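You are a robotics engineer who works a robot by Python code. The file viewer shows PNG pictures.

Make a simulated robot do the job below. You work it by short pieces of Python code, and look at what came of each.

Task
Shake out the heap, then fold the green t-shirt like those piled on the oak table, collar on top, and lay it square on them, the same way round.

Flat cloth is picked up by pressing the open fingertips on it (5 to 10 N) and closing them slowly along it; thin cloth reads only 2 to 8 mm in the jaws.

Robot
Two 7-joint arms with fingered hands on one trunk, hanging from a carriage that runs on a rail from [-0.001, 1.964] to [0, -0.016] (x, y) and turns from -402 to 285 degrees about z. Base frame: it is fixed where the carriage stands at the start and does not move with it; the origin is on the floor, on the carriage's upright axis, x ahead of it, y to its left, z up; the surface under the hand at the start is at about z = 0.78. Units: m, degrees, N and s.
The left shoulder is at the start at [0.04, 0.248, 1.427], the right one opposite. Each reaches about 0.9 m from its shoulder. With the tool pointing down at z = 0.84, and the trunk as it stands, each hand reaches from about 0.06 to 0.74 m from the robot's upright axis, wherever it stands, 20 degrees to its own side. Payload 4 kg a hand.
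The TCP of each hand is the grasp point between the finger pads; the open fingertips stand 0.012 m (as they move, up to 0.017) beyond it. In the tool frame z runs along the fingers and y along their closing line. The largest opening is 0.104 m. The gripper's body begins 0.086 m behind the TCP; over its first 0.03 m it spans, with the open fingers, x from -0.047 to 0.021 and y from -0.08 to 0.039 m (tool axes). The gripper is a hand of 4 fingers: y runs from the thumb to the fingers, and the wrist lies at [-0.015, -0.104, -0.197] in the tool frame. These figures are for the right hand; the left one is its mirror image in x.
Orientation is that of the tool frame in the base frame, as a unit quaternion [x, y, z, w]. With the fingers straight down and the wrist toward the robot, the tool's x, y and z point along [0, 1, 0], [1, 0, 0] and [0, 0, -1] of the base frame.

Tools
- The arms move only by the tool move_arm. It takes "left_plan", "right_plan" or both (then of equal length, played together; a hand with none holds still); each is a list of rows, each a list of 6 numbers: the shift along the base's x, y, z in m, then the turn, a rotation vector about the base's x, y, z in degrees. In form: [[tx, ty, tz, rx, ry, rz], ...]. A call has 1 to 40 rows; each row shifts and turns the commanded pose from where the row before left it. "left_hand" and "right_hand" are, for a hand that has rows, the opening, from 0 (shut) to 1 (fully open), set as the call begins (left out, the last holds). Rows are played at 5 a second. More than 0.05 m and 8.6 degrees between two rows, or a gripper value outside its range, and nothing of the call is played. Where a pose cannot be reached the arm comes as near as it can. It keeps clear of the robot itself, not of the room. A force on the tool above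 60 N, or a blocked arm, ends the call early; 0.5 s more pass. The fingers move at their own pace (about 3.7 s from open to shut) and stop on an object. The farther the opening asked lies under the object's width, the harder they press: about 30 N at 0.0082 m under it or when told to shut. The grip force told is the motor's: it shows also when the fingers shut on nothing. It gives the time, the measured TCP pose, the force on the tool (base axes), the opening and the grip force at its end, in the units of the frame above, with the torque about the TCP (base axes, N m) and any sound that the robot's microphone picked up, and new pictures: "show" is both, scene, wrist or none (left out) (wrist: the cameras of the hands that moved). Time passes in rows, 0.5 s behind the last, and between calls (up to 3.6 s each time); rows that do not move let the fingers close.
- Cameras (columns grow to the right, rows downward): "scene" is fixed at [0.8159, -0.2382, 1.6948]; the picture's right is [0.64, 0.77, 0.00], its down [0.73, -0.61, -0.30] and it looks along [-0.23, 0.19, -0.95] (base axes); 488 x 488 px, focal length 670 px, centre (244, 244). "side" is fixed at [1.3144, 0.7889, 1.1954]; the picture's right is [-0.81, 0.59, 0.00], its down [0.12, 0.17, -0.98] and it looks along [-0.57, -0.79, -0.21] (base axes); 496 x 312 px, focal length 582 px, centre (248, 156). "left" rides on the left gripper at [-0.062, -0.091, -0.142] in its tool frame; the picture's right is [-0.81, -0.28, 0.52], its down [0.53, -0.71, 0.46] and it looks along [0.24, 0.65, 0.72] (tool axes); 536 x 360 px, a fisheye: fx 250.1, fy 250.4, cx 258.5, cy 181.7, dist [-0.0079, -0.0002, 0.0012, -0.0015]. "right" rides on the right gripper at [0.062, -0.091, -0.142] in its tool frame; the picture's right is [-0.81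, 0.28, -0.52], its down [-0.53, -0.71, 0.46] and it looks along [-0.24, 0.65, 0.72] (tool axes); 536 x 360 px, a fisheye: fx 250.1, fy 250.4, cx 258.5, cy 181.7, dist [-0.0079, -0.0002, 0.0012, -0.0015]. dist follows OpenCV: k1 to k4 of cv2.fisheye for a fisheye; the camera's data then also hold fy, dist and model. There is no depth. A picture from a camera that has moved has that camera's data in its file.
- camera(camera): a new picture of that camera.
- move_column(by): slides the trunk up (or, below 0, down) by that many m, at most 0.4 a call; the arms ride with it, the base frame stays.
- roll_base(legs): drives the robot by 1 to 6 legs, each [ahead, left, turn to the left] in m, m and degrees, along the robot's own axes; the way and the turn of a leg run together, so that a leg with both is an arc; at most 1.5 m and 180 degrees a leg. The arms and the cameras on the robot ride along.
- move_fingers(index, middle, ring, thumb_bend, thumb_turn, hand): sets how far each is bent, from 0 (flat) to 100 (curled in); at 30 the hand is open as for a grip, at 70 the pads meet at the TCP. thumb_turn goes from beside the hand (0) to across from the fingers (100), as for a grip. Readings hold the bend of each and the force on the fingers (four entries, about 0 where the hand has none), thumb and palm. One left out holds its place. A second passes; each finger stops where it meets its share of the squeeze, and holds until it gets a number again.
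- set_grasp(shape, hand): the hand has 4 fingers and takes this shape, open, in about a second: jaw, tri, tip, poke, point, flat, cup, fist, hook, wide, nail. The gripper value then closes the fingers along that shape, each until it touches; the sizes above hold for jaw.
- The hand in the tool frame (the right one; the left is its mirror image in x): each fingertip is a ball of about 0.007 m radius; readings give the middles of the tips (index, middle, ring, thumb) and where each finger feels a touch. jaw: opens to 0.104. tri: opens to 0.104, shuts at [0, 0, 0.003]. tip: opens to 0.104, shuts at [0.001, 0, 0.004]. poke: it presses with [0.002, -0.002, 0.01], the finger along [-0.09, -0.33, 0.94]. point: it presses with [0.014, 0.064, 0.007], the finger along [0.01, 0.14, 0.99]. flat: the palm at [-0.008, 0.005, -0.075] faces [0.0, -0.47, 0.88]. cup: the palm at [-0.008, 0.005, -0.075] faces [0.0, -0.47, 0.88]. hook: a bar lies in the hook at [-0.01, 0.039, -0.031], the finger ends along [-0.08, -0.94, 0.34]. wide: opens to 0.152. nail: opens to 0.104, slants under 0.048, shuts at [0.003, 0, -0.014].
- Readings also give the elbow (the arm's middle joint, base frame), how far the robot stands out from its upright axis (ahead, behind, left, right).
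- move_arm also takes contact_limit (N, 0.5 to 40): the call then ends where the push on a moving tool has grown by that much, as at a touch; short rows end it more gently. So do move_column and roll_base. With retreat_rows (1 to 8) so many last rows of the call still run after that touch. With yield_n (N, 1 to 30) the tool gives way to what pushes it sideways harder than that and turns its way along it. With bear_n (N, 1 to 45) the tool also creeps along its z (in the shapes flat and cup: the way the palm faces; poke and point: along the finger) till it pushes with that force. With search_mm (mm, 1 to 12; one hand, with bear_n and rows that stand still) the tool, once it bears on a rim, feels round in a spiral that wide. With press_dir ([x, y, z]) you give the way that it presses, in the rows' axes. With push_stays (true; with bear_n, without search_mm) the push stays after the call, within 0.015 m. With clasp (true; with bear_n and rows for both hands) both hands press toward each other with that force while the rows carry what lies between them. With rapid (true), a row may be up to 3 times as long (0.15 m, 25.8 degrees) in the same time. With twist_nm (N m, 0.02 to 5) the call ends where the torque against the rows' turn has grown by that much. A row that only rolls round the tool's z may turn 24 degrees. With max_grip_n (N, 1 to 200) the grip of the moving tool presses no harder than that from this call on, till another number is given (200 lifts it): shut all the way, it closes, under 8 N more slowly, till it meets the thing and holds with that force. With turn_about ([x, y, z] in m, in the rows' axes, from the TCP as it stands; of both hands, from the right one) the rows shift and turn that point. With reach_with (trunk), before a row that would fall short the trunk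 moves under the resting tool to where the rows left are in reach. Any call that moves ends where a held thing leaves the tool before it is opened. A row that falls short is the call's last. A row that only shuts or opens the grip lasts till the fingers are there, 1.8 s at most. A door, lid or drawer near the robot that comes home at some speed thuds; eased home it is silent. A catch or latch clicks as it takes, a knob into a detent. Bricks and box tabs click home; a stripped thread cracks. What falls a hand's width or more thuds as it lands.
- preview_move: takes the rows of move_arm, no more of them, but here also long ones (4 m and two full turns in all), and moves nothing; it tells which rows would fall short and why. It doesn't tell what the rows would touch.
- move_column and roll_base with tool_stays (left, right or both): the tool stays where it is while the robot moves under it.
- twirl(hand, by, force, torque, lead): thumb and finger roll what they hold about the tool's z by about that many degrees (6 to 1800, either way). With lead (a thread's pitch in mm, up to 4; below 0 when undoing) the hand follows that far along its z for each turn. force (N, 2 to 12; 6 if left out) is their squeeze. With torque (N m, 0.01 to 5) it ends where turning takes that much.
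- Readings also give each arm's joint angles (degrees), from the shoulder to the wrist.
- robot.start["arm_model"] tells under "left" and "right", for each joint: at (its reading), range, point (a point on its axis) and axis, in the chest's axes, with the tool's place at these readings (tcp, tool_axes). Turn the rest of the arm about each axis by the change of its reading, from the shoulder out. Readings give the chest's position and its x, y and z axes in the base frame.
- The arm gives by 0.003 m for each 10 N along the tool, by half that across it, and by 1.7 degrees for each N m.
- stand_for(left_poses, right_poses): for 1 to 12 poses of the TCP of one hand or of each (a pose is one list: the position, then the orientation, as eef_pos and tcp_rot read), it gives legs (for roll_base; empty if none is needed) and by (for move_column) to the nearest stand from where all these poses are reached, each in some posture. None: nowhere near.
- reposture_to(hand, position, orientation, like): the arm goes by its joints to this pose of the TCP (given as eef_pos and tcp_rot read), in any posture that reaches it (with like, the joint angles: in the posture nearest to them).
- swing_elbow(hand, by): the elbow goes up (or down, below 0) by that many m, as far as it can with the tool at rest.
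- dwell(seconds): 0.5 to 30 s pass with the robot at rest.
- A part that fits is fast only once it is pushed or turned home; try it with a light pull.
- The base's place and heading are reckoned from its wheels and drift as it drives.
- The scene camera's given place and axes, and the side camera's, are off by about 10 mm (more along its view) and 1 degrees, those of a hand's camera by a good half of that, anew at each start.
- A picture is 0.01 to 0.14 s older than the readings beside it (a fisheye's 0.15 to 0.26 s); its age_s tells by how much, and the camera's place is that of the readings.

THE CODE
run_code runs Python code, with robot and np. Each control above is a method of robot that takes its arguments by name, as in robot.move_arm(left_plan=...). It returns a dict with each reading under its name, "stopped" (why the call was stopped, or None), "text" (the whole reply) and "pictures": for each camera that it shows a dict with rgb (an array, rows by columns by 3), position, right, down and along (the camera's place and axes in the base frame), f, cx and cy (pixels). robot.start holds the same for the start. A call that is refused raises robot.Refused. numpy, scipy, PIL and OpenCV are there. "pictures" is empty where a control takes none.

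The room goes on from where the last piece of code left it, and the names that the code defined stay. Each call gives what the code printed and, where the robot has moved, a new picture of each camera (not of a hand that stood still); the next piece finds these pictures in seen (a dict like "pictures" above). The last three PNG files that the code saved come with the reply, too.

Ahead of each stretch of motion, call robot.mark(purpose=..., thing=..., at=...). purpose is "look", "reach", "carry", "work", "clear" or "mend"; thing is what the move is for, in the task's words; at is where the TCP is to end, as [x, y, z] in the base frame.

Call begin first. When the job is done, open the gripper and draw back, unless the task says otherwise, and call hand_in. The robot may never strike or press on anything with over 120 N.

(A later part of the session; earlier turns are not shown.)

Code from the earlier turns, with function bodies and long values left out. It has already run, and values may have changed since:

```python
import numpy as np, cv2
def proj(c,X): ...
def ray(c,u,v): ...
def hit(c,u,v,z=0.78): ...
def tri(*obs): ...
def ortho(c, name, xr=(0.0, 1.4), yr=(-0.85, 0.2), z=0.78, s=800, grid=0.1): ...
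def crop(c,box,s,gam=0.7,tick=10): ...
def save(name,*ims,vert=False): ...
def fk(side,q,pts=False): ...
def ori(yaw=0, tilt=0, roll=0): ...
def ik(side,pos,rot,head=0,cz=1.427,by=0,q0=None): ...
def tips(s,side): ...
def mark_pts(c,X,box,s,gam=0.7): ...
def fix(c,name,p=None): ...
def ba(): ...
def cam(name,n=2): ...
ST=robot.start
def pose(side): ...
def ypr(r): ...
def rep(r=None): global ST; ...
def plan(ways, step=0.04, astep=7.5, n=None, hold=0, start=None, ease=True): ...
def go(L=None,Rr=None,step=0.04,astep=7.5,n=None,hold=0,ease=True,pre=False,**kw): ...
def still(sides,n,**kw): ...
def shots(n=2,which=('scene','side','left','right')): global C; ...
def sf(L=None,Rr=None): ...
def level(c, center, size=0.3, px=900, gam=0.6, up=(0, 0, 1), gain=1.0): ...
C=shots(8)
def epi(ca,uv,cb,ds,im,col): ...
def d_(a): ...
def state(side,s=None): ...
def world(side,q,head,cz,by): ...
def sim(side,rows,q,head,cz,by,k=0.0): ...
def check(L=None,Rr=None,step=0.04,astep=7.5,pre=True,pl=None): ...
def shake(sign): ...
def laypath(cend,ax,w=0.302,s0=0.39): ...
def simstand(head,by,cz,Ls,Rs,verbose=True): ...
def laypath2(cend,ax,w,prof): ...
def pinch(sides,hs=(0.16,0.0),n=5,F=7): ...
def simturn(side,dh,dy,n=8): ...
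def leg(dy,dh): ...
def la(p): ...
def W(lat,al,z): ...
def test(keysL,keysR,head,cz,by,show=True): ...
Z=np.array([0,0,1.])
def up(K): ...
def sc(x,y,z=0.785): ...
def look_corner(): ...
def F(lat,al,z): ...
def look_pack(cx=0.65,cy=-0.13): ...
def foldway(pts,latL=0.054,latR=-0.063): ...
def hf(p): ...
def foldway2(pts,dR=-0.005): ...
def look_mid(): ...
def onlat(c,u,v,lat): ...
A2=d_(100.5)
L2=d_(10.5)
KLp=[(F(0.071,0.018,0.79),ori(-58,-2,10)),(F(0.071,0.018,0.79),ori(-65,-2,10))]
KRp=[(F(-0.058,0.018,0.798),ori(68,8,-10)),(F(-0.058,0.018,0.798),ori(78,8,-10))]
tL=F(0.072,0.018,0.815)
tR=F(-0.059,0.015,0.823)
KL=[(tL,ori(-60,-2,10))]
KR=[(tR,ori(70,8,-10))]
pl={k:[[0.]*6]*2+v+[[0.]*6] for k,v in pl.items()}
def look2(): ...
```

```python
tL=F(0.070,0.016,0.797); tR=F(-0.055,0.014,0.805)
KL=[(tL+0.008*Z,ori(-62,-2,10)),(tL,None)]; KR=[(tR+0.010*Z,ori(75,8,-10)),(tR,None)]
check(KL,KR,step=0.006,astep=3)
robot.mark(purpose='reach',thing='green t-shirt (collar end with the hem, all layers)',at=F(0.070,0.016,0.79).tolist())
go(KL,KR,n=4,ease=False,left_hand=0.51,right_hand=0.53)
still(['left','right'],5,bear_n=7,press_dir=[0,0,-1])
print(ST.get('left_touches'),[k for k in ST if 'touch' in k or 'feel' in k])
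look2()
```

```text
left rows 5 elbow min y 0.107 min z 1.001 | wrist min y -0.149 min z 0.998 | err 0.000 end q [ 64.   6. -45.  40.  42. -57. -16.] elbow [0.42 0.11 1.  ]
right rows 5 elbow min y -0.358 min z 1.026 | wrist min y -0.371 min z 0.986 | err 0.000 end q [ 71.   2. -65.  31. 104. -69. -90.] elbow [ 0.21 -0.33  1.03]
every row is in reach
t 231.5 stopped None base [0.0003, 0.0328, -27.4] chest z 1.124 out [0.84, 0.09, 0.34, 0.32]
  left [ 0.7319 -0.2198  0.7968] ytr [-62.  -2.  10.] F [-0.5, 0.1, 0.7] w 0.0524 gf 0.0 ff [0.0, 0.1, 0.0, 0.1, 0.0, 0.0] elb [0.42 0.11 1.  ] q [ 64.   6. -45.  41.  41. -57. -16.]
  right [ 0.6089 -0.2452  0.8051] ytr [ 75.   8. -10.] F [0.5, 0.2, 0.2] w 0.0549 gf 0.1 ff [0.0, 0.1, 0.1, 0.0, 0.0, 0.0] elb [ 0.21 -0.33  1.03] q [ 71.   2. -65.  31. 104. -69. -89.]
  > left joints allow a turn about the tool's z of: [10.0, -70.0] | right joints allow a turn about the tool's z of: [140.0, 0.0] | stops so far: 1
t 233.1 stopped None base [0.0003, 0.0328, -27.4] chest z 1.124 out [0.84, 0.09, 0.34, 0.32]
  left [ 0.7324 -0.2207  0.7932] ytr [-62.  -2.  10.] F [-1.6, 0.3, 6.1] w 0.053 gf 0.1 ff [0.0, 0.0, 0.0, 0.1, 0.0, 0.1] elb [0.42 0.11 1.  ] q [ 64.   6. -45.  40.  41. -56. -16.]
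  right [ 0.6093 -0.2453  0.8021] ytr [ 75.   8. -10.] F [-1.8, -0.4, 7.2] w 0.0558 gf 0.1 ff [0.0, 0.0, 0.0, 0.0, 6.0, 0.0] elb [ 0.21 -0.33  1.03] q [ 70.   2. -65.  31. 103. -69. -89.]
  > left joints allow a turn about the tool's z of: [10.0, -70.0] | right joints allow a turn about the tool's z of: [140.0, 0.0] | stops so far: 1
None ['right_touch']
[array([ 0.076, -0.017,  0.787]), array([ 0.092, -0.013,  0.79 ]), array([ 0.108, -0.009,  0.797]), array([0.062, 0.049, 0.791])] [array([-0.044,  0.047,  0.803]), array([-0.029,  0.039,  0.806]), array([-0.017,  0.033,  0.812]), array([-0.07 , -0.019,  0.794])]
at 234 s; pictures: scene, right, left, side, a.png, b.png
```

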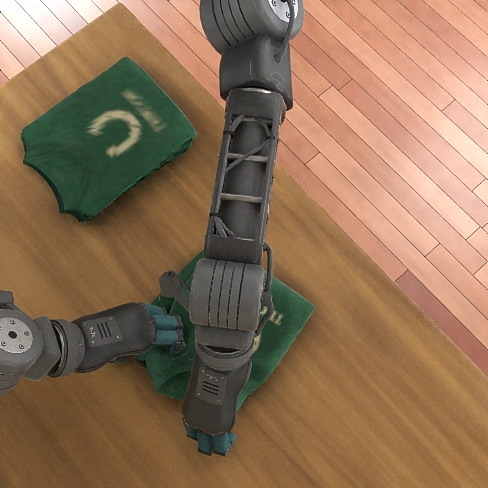

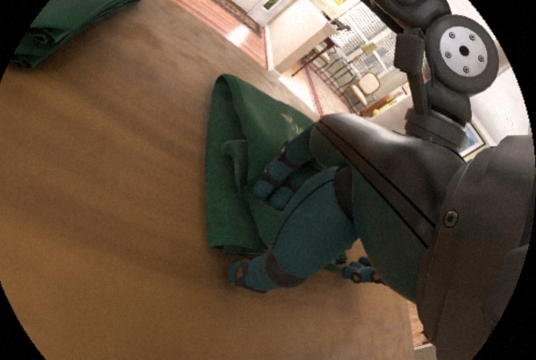

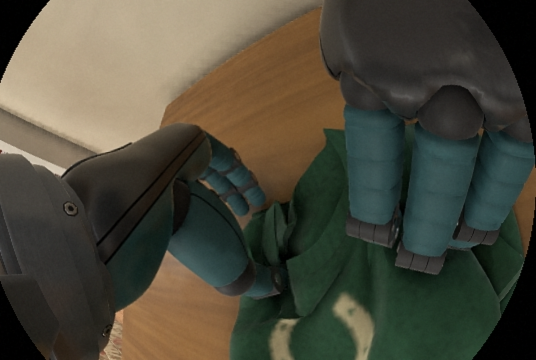

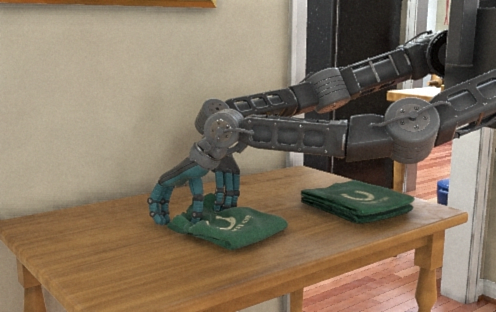

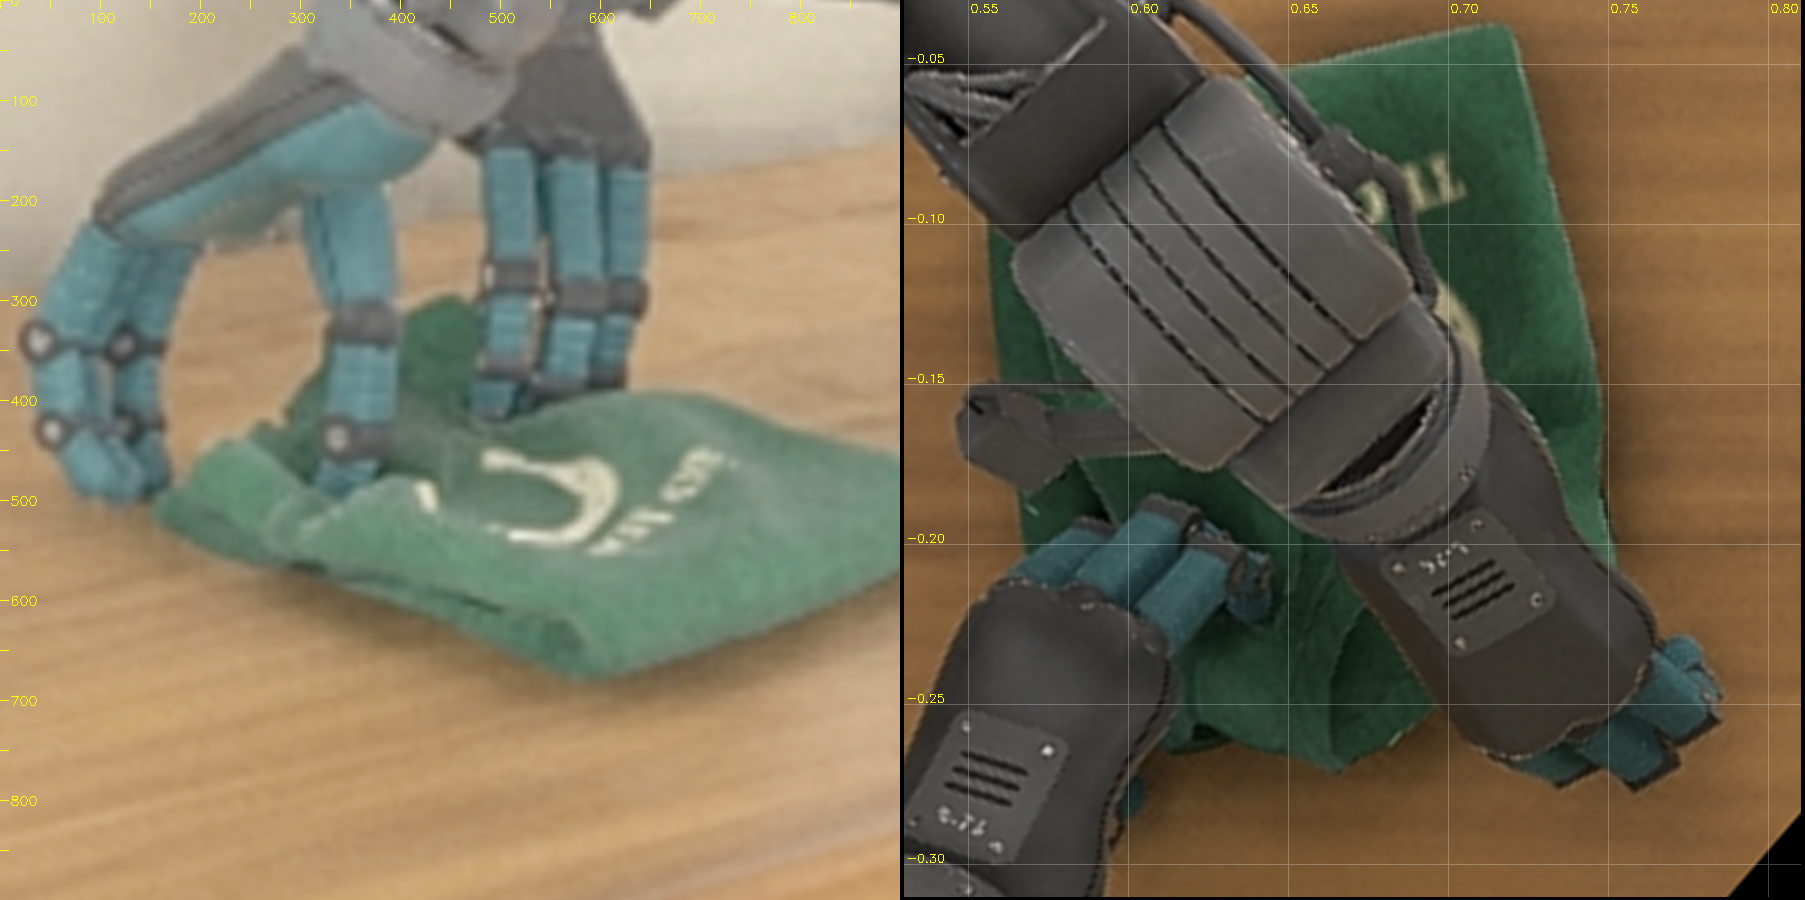

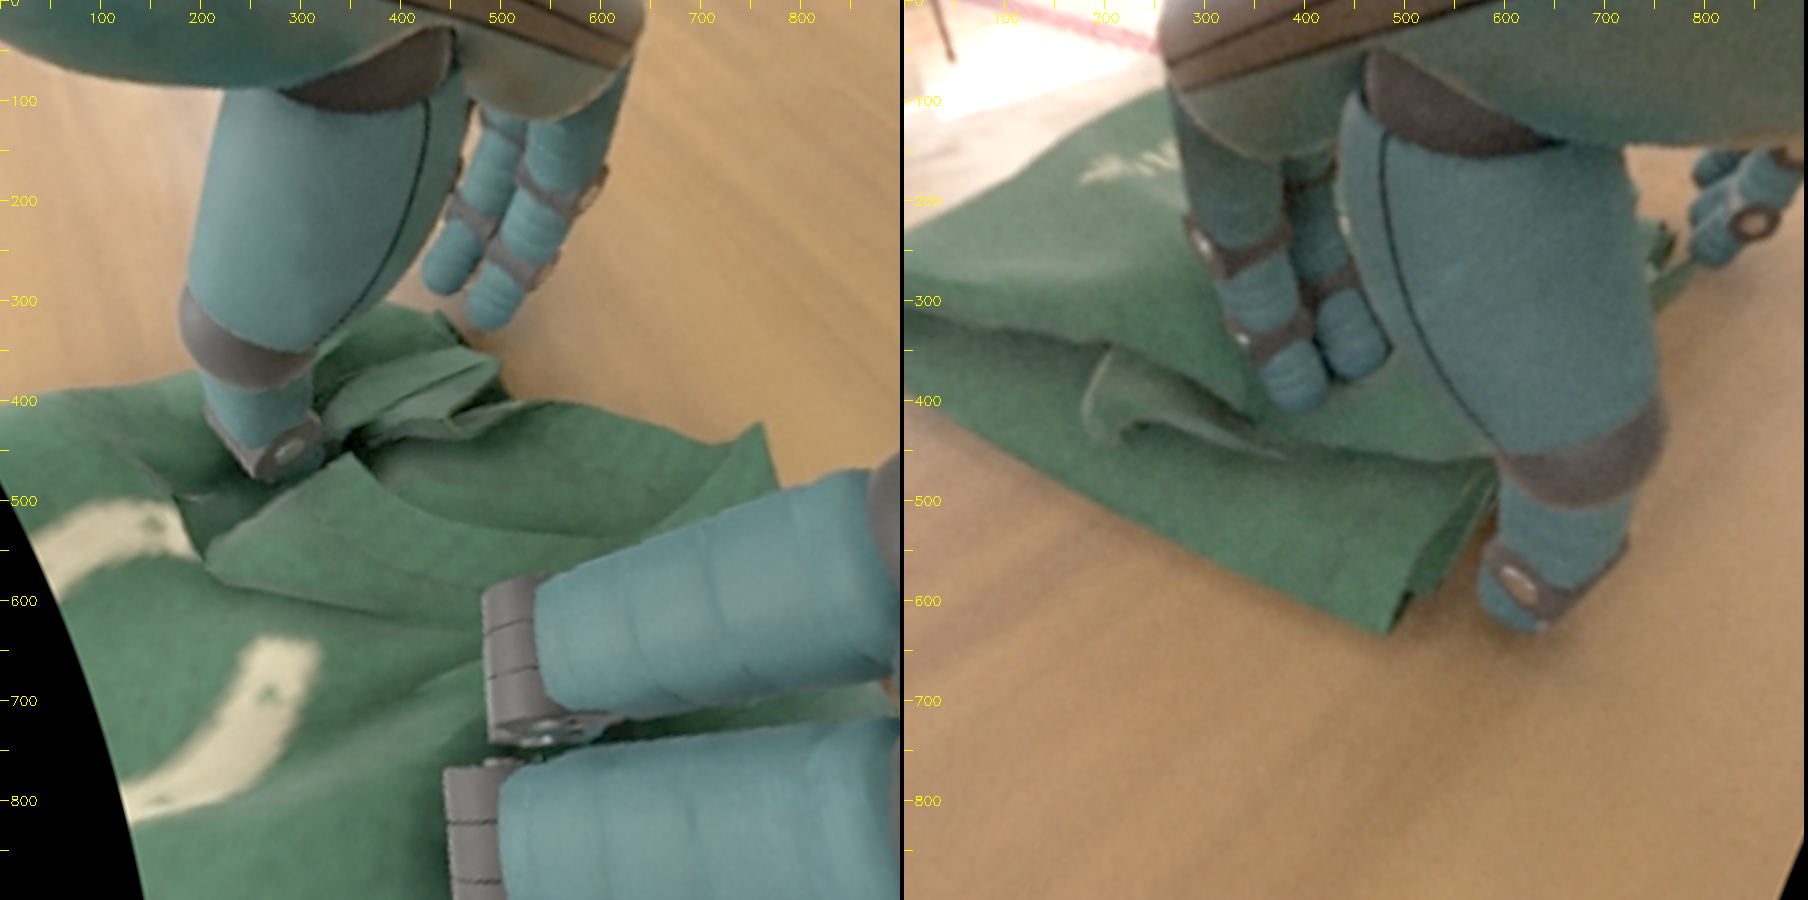

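```python
pL,rL=pose('left'); pR,rR=pose('right')
KL=[(pL-0.006*L2+0.022*A2,ori(-62,-5,10))]; KR=[(pR+0.006*L2+0.022*A2,ori(75,6,-10))]
pl=plan({'left':KL,'right':KR},n=9,hold=4,ease=False)
rep(robot.move_arm(**pl,left_hand=0.0,right_hand=0.0,bear_n=7,press_dir=[0,0,-1]))
print(ST['left_fingertips'],ST['right_fingertips'])
rep(robot.dwell(seconds=0.5))
print(ST['left_fingertips'],ST['right_fingertips'])
look2()
```

```text
t 237.4 stopped None base [0.0003, 0.0328, -27.4] chest z 1.1238 out [0.8, 0.09, 0.36, 0.32]
  left [ 0.724  -0.2012  0.7934] ytr [-62.  -5.  10.] F [-2.0, -0.4, 8.0] w 0.0 gf 30.4 ff [0.0, 0.1, 0.0, 0.0, 0.0, 0.0] elb [0.42 0.13 0.99] q [ 62.   9. -45.  46.  41. -62. -15.]
  right [ 0.6136 -0.2214  0.8042] ytr [ 75.   7. -10.] F [3.0, 0.2, 7.3] w 0.0 gf 29.7 ff [0.1, 0.0, 0.1, 0.1, 0.0, 0.0] elb [ 0.21 -0.32  1.03] q [ 70.   1. -66.  33. 101. -67. -86.]
  > left joints allow a turn about the tool's z of: [20.0, -70.0] | right joints allow a turn about the tool's z of: [130.0, 0.0] | stops so far: 1
[[-0.0068, 0.0043, 0.005], [0.0111, 0.0028, 0.0052], [0.0283, -0.0006, 0.0001], [0.0011, -0.0122, 0.0037]] [[0.0074, 0.0069, 0.0035], [-0.0088, 0.0055, 0.0054], [-0.0283, 0.0012, 0.0007], [0.0001, -0.0111, 0.0031]]
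t 238.0 stopped None base [0.0003, 0.0328, -27.4] chest z 1.1238 out [0.8, 0.09, 0.36, 0.32]
  left [ 0.724  -0.2012  0.7935] ytr [-62.  -5.  10.] F [-1.9, -0.3, 7.9] w 0.0 gf 29.7 ff [0.0, 0.0, 0.0, 0.0, 0.1, 0.0] elb [0.43 0.13 0.99] q [ 62.   9. -45.  46.  41. -62. -15.]
  right [ 0.6132 -0.2213  0.804 ] ytr [ 75.   7. -10.] F [2.2, 0.3, 7.3] w 0.0 gf 29.7 ff [0.0, 0.1, 0.0, 0.0, 0.1, 0.1] elb [ 0.21 -0.32  1.03] q [ 70.   1. -66.  33. 101. -67. -86.]
  > stops so far: 1
[[-0.0079, 0.0045, 0.0046], [0.0111, 0.0028, 0.0052], [0.0283, -0.0006, 0.0001], [0.0005, -0.0129, 0.0028]] [[0.0074, 0.0069, 0.0035], [-0.0102, 0.0053, 0.0048], [-0.0283, 0.0012, 0.0007], [-0.0012, -0.0107, 0.0035]]
[array([0.061, 0.03 , 0.787]), array([0.078, 0.037, 0.79 ]), array([0.093, 0.044, 0.798]), array([0.063, 0.049, 0.792])] [array([-0.049,  0.046,  0.8  ]), array([-0.034,  0.037,  0.802]), array([-0.021,  0.025,  0.808]), array([-0.049,  0.026,  0.8  ])]
at 238 s; pictures: scene, right, left, side, a.png, b.png
```

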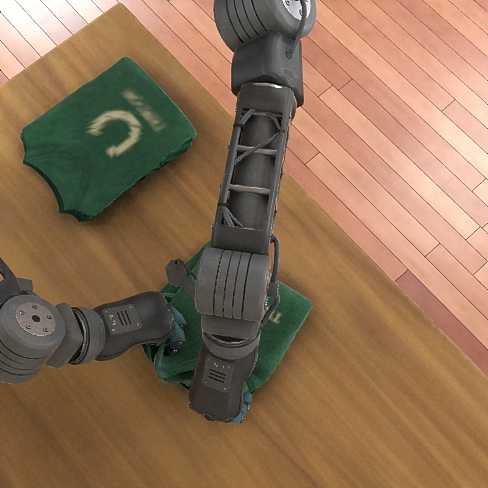

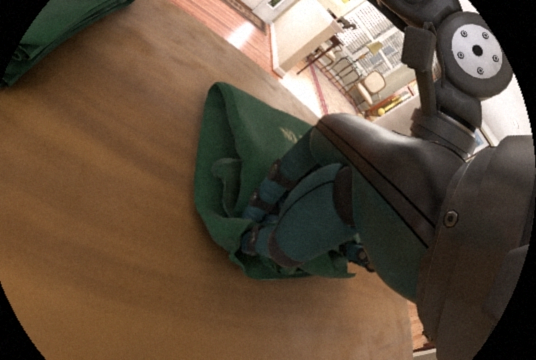

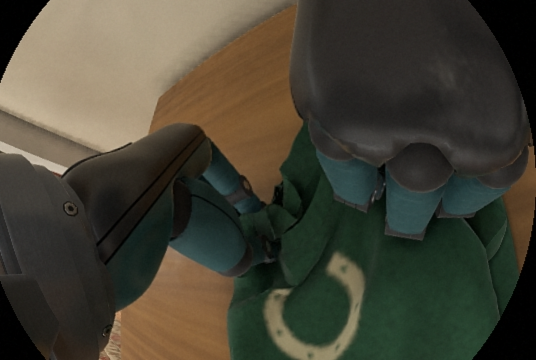

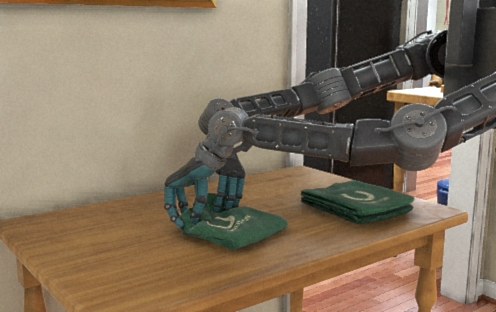

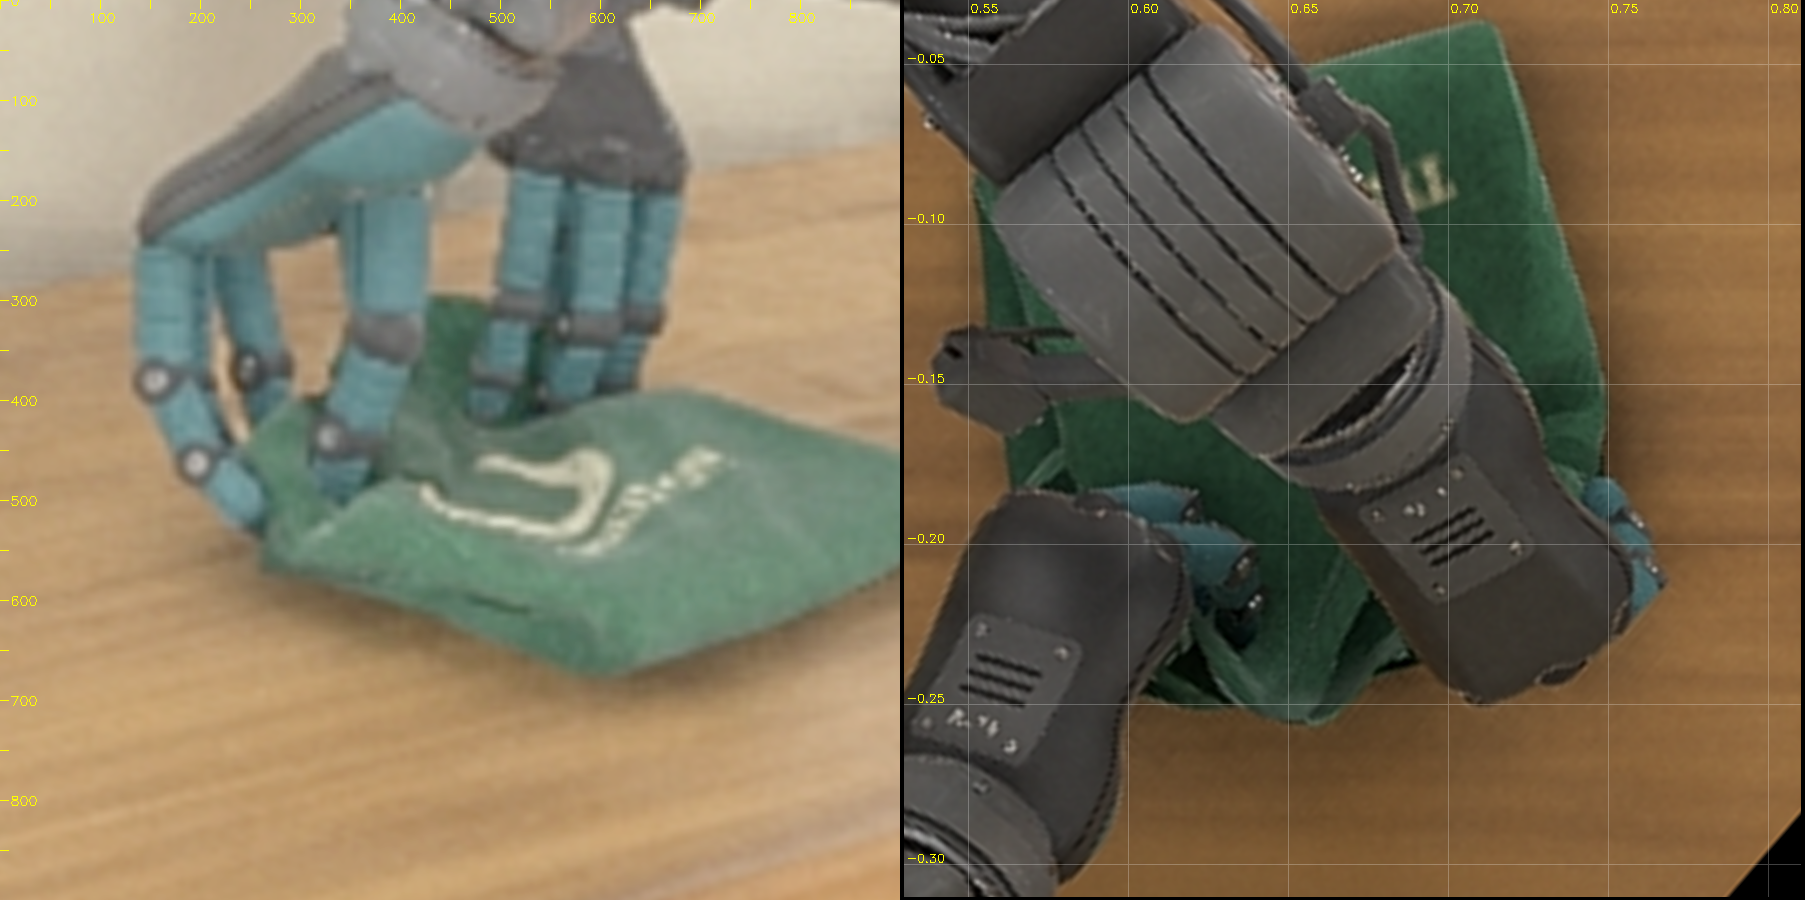

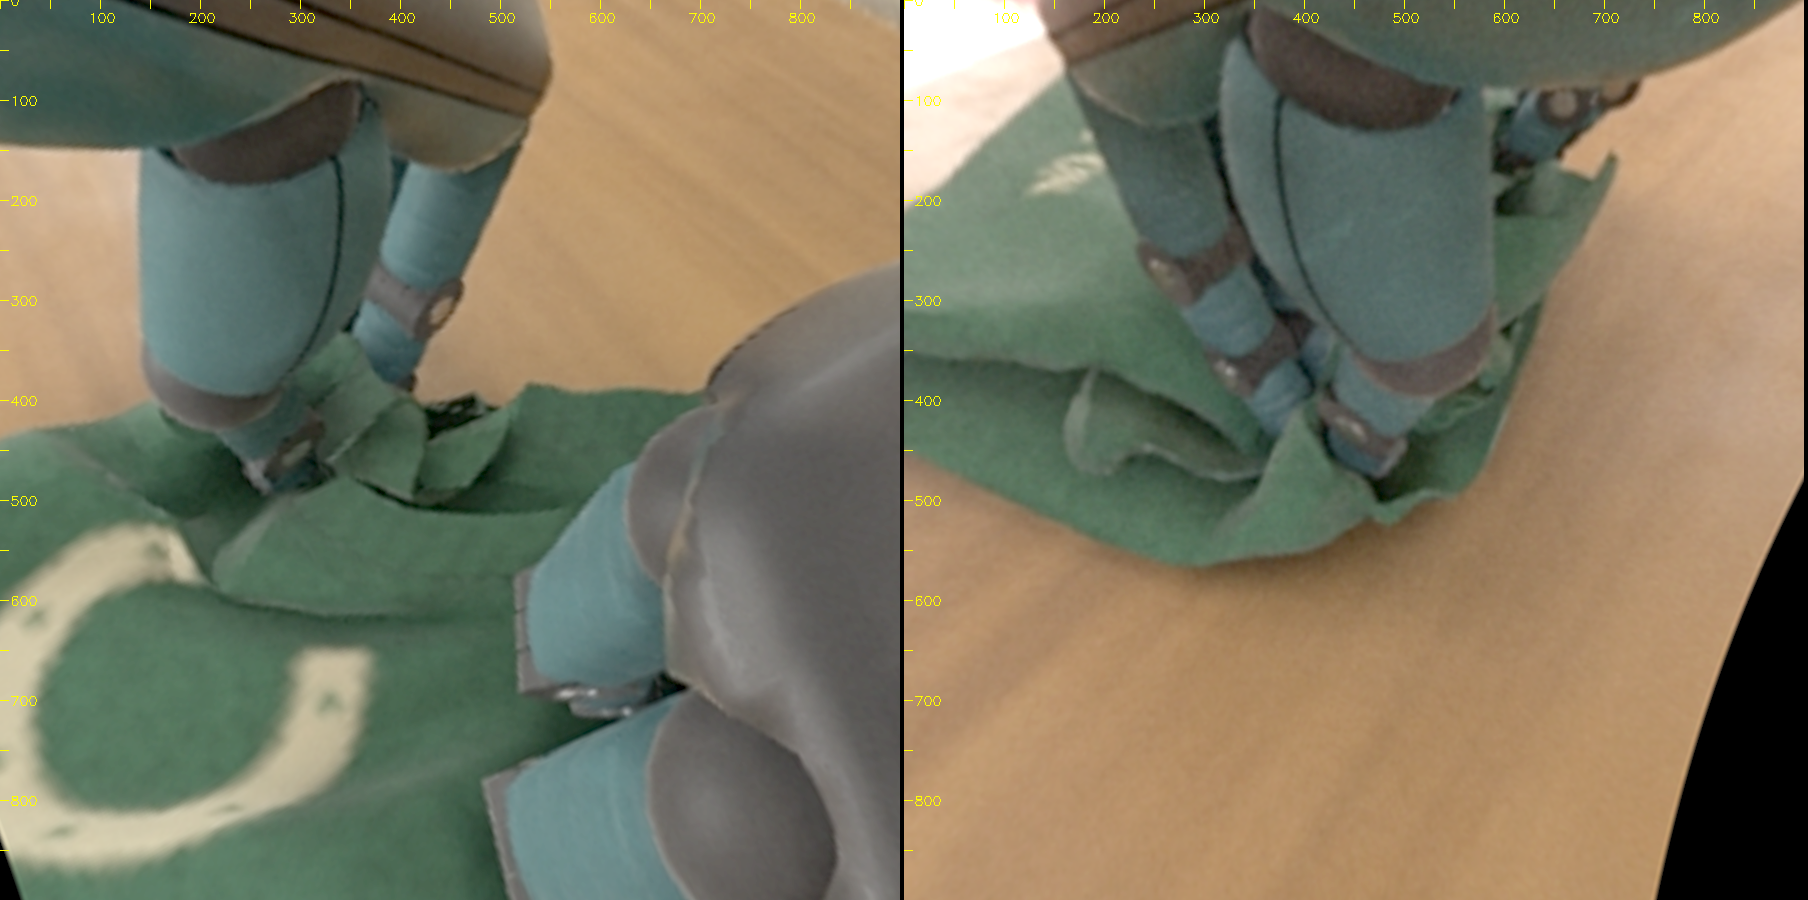

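```python
pL,rL=pose('left'); pR,rR=pose('right')
KL=[(pL+0.02*Z+0.003*A2,None),(pL+0.06*Z+0.018*A2,ori(-62,0,10))]; KR=[(pR+0.02*Z+0.003*A2,None),(pR+0.06*Z+0.018*A2,ori(73,7,-10))]
robot.mark(purpose='carry',thing='green t-shirt (folded)',at=[0.406,-0.158,0.84])
go(KL,KR,step=0.012,astep=3)
print(ST['left_fingertips'],ST['right_fingertips'])
shots(3)
save('a.png',level(C['side'],(0.66,-0.17,0.82),0.30,900,gam=0.65,gain=1.2)['t'],ortho(C['scene'],None,(0.53,0.81),(-0.31,-0.03),z=0.83,s=3200,grid=0.05))
save('b.png',level(C['left'],(0.68,-0.18,0.83),0.24,900,gam=0.6,gain=1.3)['t'],level(C['right'],(0.61,-0.18,0.83),0.24,900,gam=0.6,gain=1.3)['t'])
```

```text
t 239.9 stopped None base [0.0003, 0.0328, -27.4] chest z 1.1237 out [0.79, 0.09, 0.4, 0.33]
  left [ 0.7185 -0.1809  0.8483] ytr [-62.  -0.  10.] F [-0.5, -0.5, 0.3] w 0.0 gf 30.0 ff [0.0, 0.0, 0.0, 0.0, 0.0, 0.0] elb [0.44 0.17 0.98] q [ 59.  16. -42.  62.  42. -67. -11.]
  right [ 0.6064 -0.2046  0.8594] ytr [ 73.   7. -10.] F [0.1, 0.3, -0.4] w 0.0 gf 30.2 ff [0.0, 0.1, 0.1, 0.1, 0.1, 0.0] elb [ 0.2  -0.35  1.04] q [ 72.   6. -65.  47.  98. -67. -73.]
  > left joints allow a turn about the tool's z of: [40.0, -80.0] | right joints allow a turn about the tool's z of: [130.0, -20.0] | stops so far: 1
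[[-0.0079, 0.0045, 0.0046], [0.0116, 0.0028, 0.0069], [0.0283, -0.0006, 0.0001], [0.0001, -0.0113, 0.003]] [[0.0074, 0.0054, 0.0045], [-0.0096, 0.0069, 0.0049], [-0.0283, 0.0012, 0.0007], [-0.0012, -0.0107, 0.0035]]
at 240 s; pictures: scene, right, left, side, a.png, b.png
```

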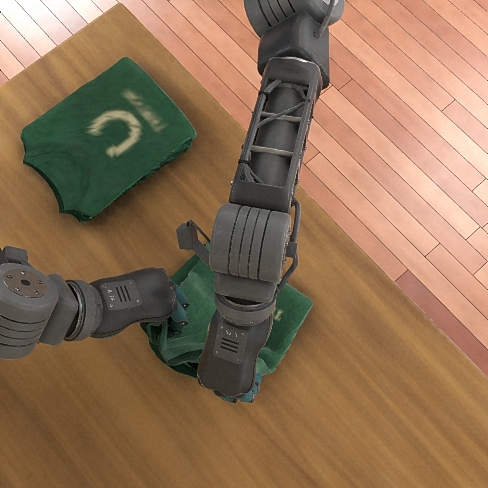

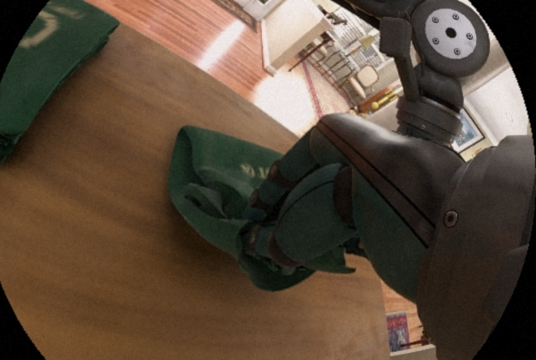

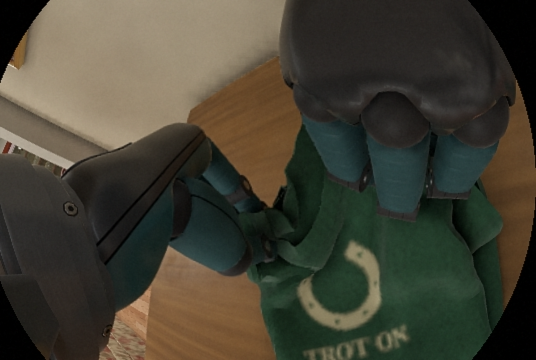

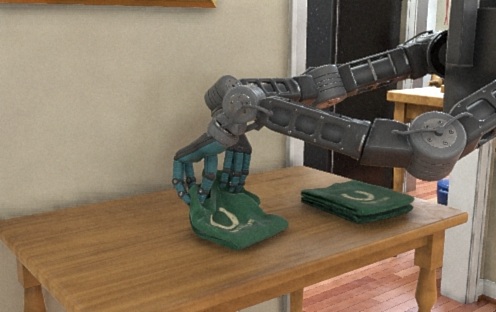

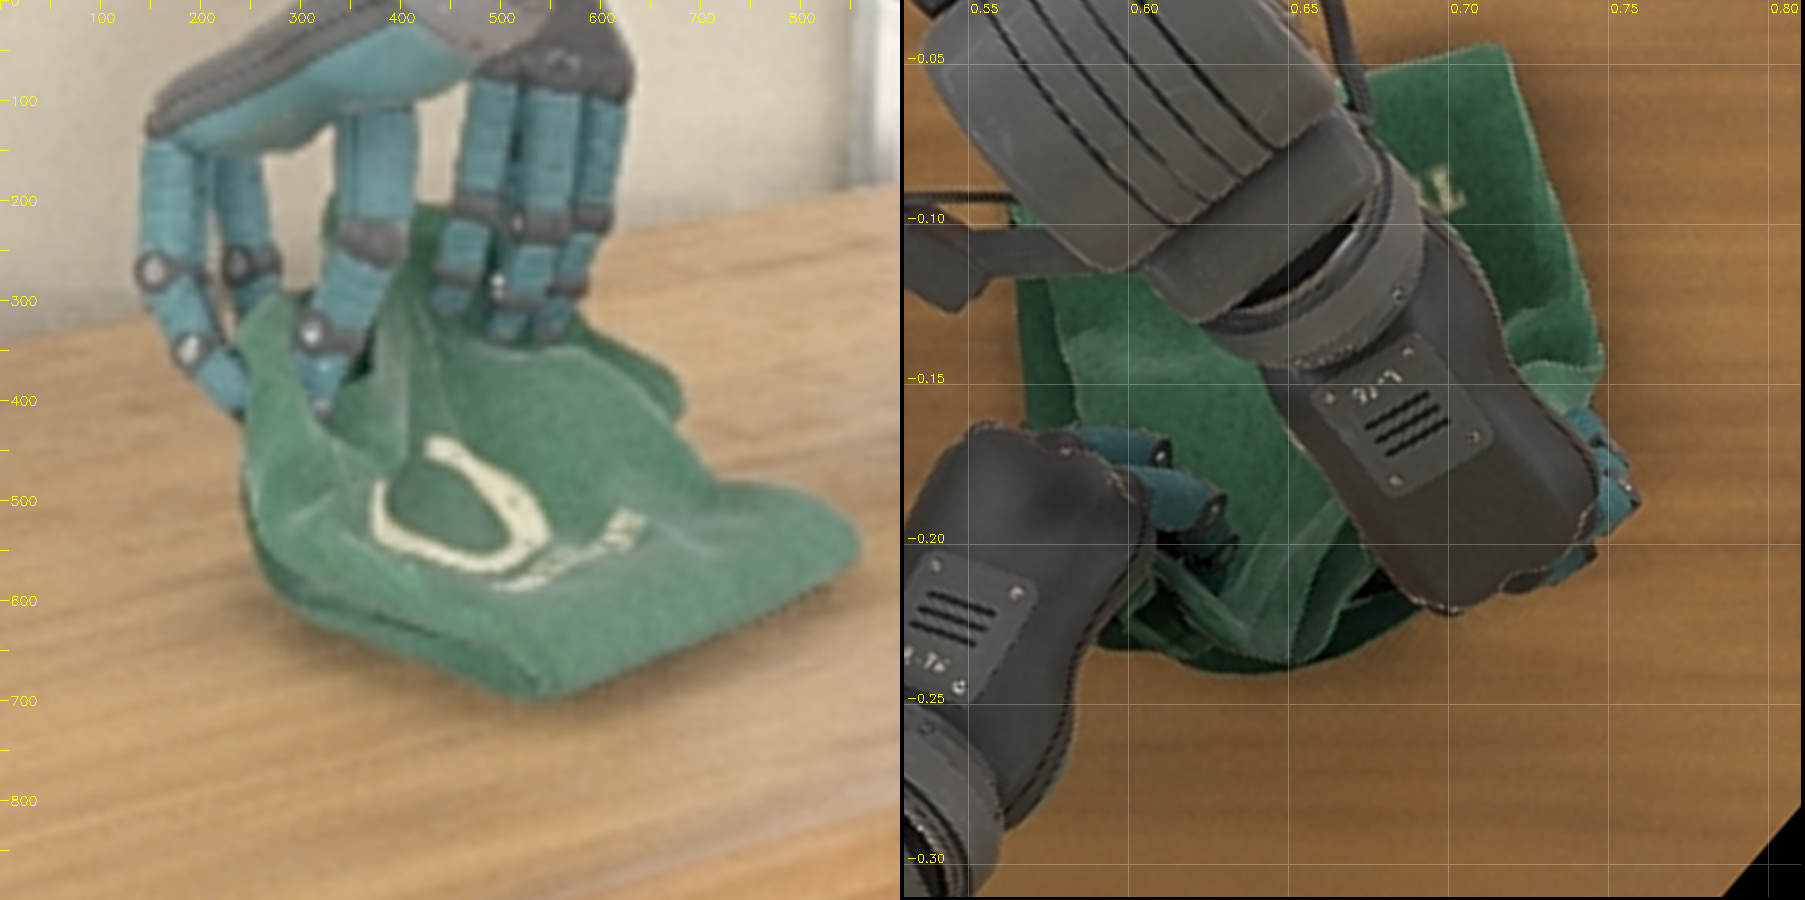

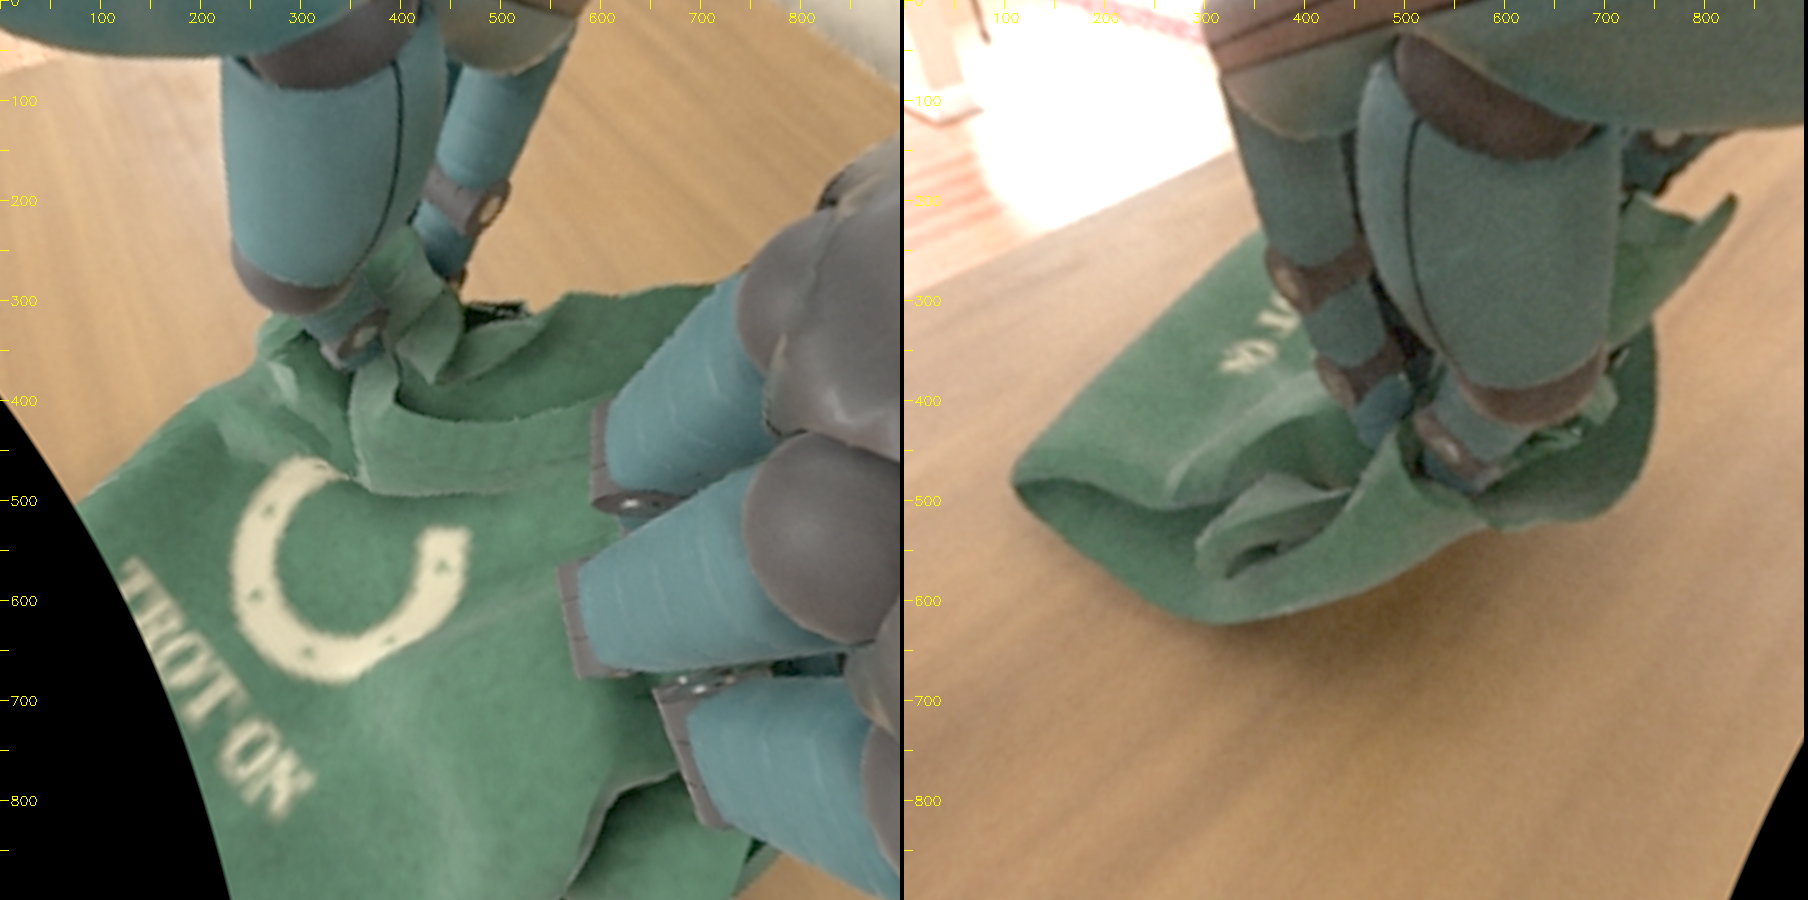

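```python
pL,rL=pose('left'); pR,rR=pose('right')
KL=[(pL+0.05*Z+0.04*A2+0.007*L2,ori(-62,2,8))]; KR=[(pR+0.05*Z+0.04*A2-0.009*L2,ori(68,7,-8))]
check(KL,KR,step=0.02)
go(KL,KR,step=0.018,astep=3)
rep(robot.move_column(by=0.14))
print(ST['left_fingertips'],ST['right_fingertips'])
shots(3)
save('a.png',level(C['side'],(0.65,-0.15,0.94),0.36,900,gam=0.65,gain=1.2)['t'],level(C['scene'],(0.65,-0.16,0.97),0.30,900,gam=0.65,gain=1.2,up=(0,1,0))['t'])
save('b.png',level(C['left'],(0.66,-0.15,0.96),0.28,900,gam=0.6,gain=1.3)['t'],level(C['right'],(0.61,-0.16,0.96),0.28,900,gam=0.6,gain=1.3)['t'])
```

```text
left rows 5 elbow min y 0.171 min z 0.980 | wrist min y -0.097 min z 1.051 | err 0.000 end q [ 58.  23. -38.  73.  46. -72. -10.] elbow [0.44 0.21 0.98]
right rows 5 elbow min y -0.373 min z 1.036 | wrist min y -0.319 min z 1.049 | err 0.000 end q [ 74.   9. -67.  61.  96. -65. -55.] elbow [ 0.19 -0.37  1.05]
every row is in reach
t 241.8 stopped None base [0.0003, 0.0328, -27.4] chest z 1.1243 out [0.77, 0.09, 0.44, 0.36]
  left [ 0.7178 -0.1413  0.8981] ytr [-62.   2.   8.] F [-1.8, -0.6, -0.2] w 0.0 gf 29.8 ff [0.0, 0.0, 0.0, 0.0, 0.1, 0.1] elb [0.44 0.21 0.98] q [ 58.  23. -38.  73.  46. -72. -10.]
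  right [ 0.5908 -0.167   0.9087] ytr [68.  7. -8.] F [2.0, 0.1, -0.7] w 0.0 gf 29.5 ff [0.1, 0.0, 0.0, 0.0, 0.0, 0.1] elb [ 0.19 -0.37  1.05] q [ 74.   9. -68.  61.  96. -65. -55.]
  > left joints allow a turn about the tool's z of: [50.0, -100.0] | right joints allow a turn about the tool's z of: [140.0, -30.0] | stops so far: 1
t 244.1 stopped None base [0.0003, 0.0328, -27.4] chest z 1.2638 out [0.77, 0.09, 0.44, 0.36]
  left [ 0.7177 -0.141   1.0369] ytr [-62.   2.   8.] F [-1.9, -0.9, -0.2] w 0.0 gf 29.9 ff [0.1, 0.1, 0.1, 0.0, 0.0, 0.0] elb [0.44 0.21 1.12] q [ 58.  23. -38.  73.  46. -72. -10.]
  right [ 0.5906 -0.167   1.048 ] ytr [68.  7. -8.] F [1.3, 0.7, -1.1] w 0.0 gf 29.6 ff [0.0, 0.0, 0.0, 0.0, 0.0, 0.0] elb [ 0.19 -0.37  1.19] q [ 75.  10. -68.  61.  97. -65. -55.]
  > stops so far: 1
[[-0.0079, 0.0045, 0.0046], [0.0116, 0.0028, 0.0069], [0.0283, -0.0006, 0.0001], [0.0001, -0.0113, 0.003]] [[0.0074, 0.0054, 0.0045], [-0.0096, 0.0069, 0.0049], [-0.027, 0.0027, 0.0009], [-0.0012, -0.0107, 0.0035]]
at 245 s; pictures: scene, right, left, side, a.png, b.png
```

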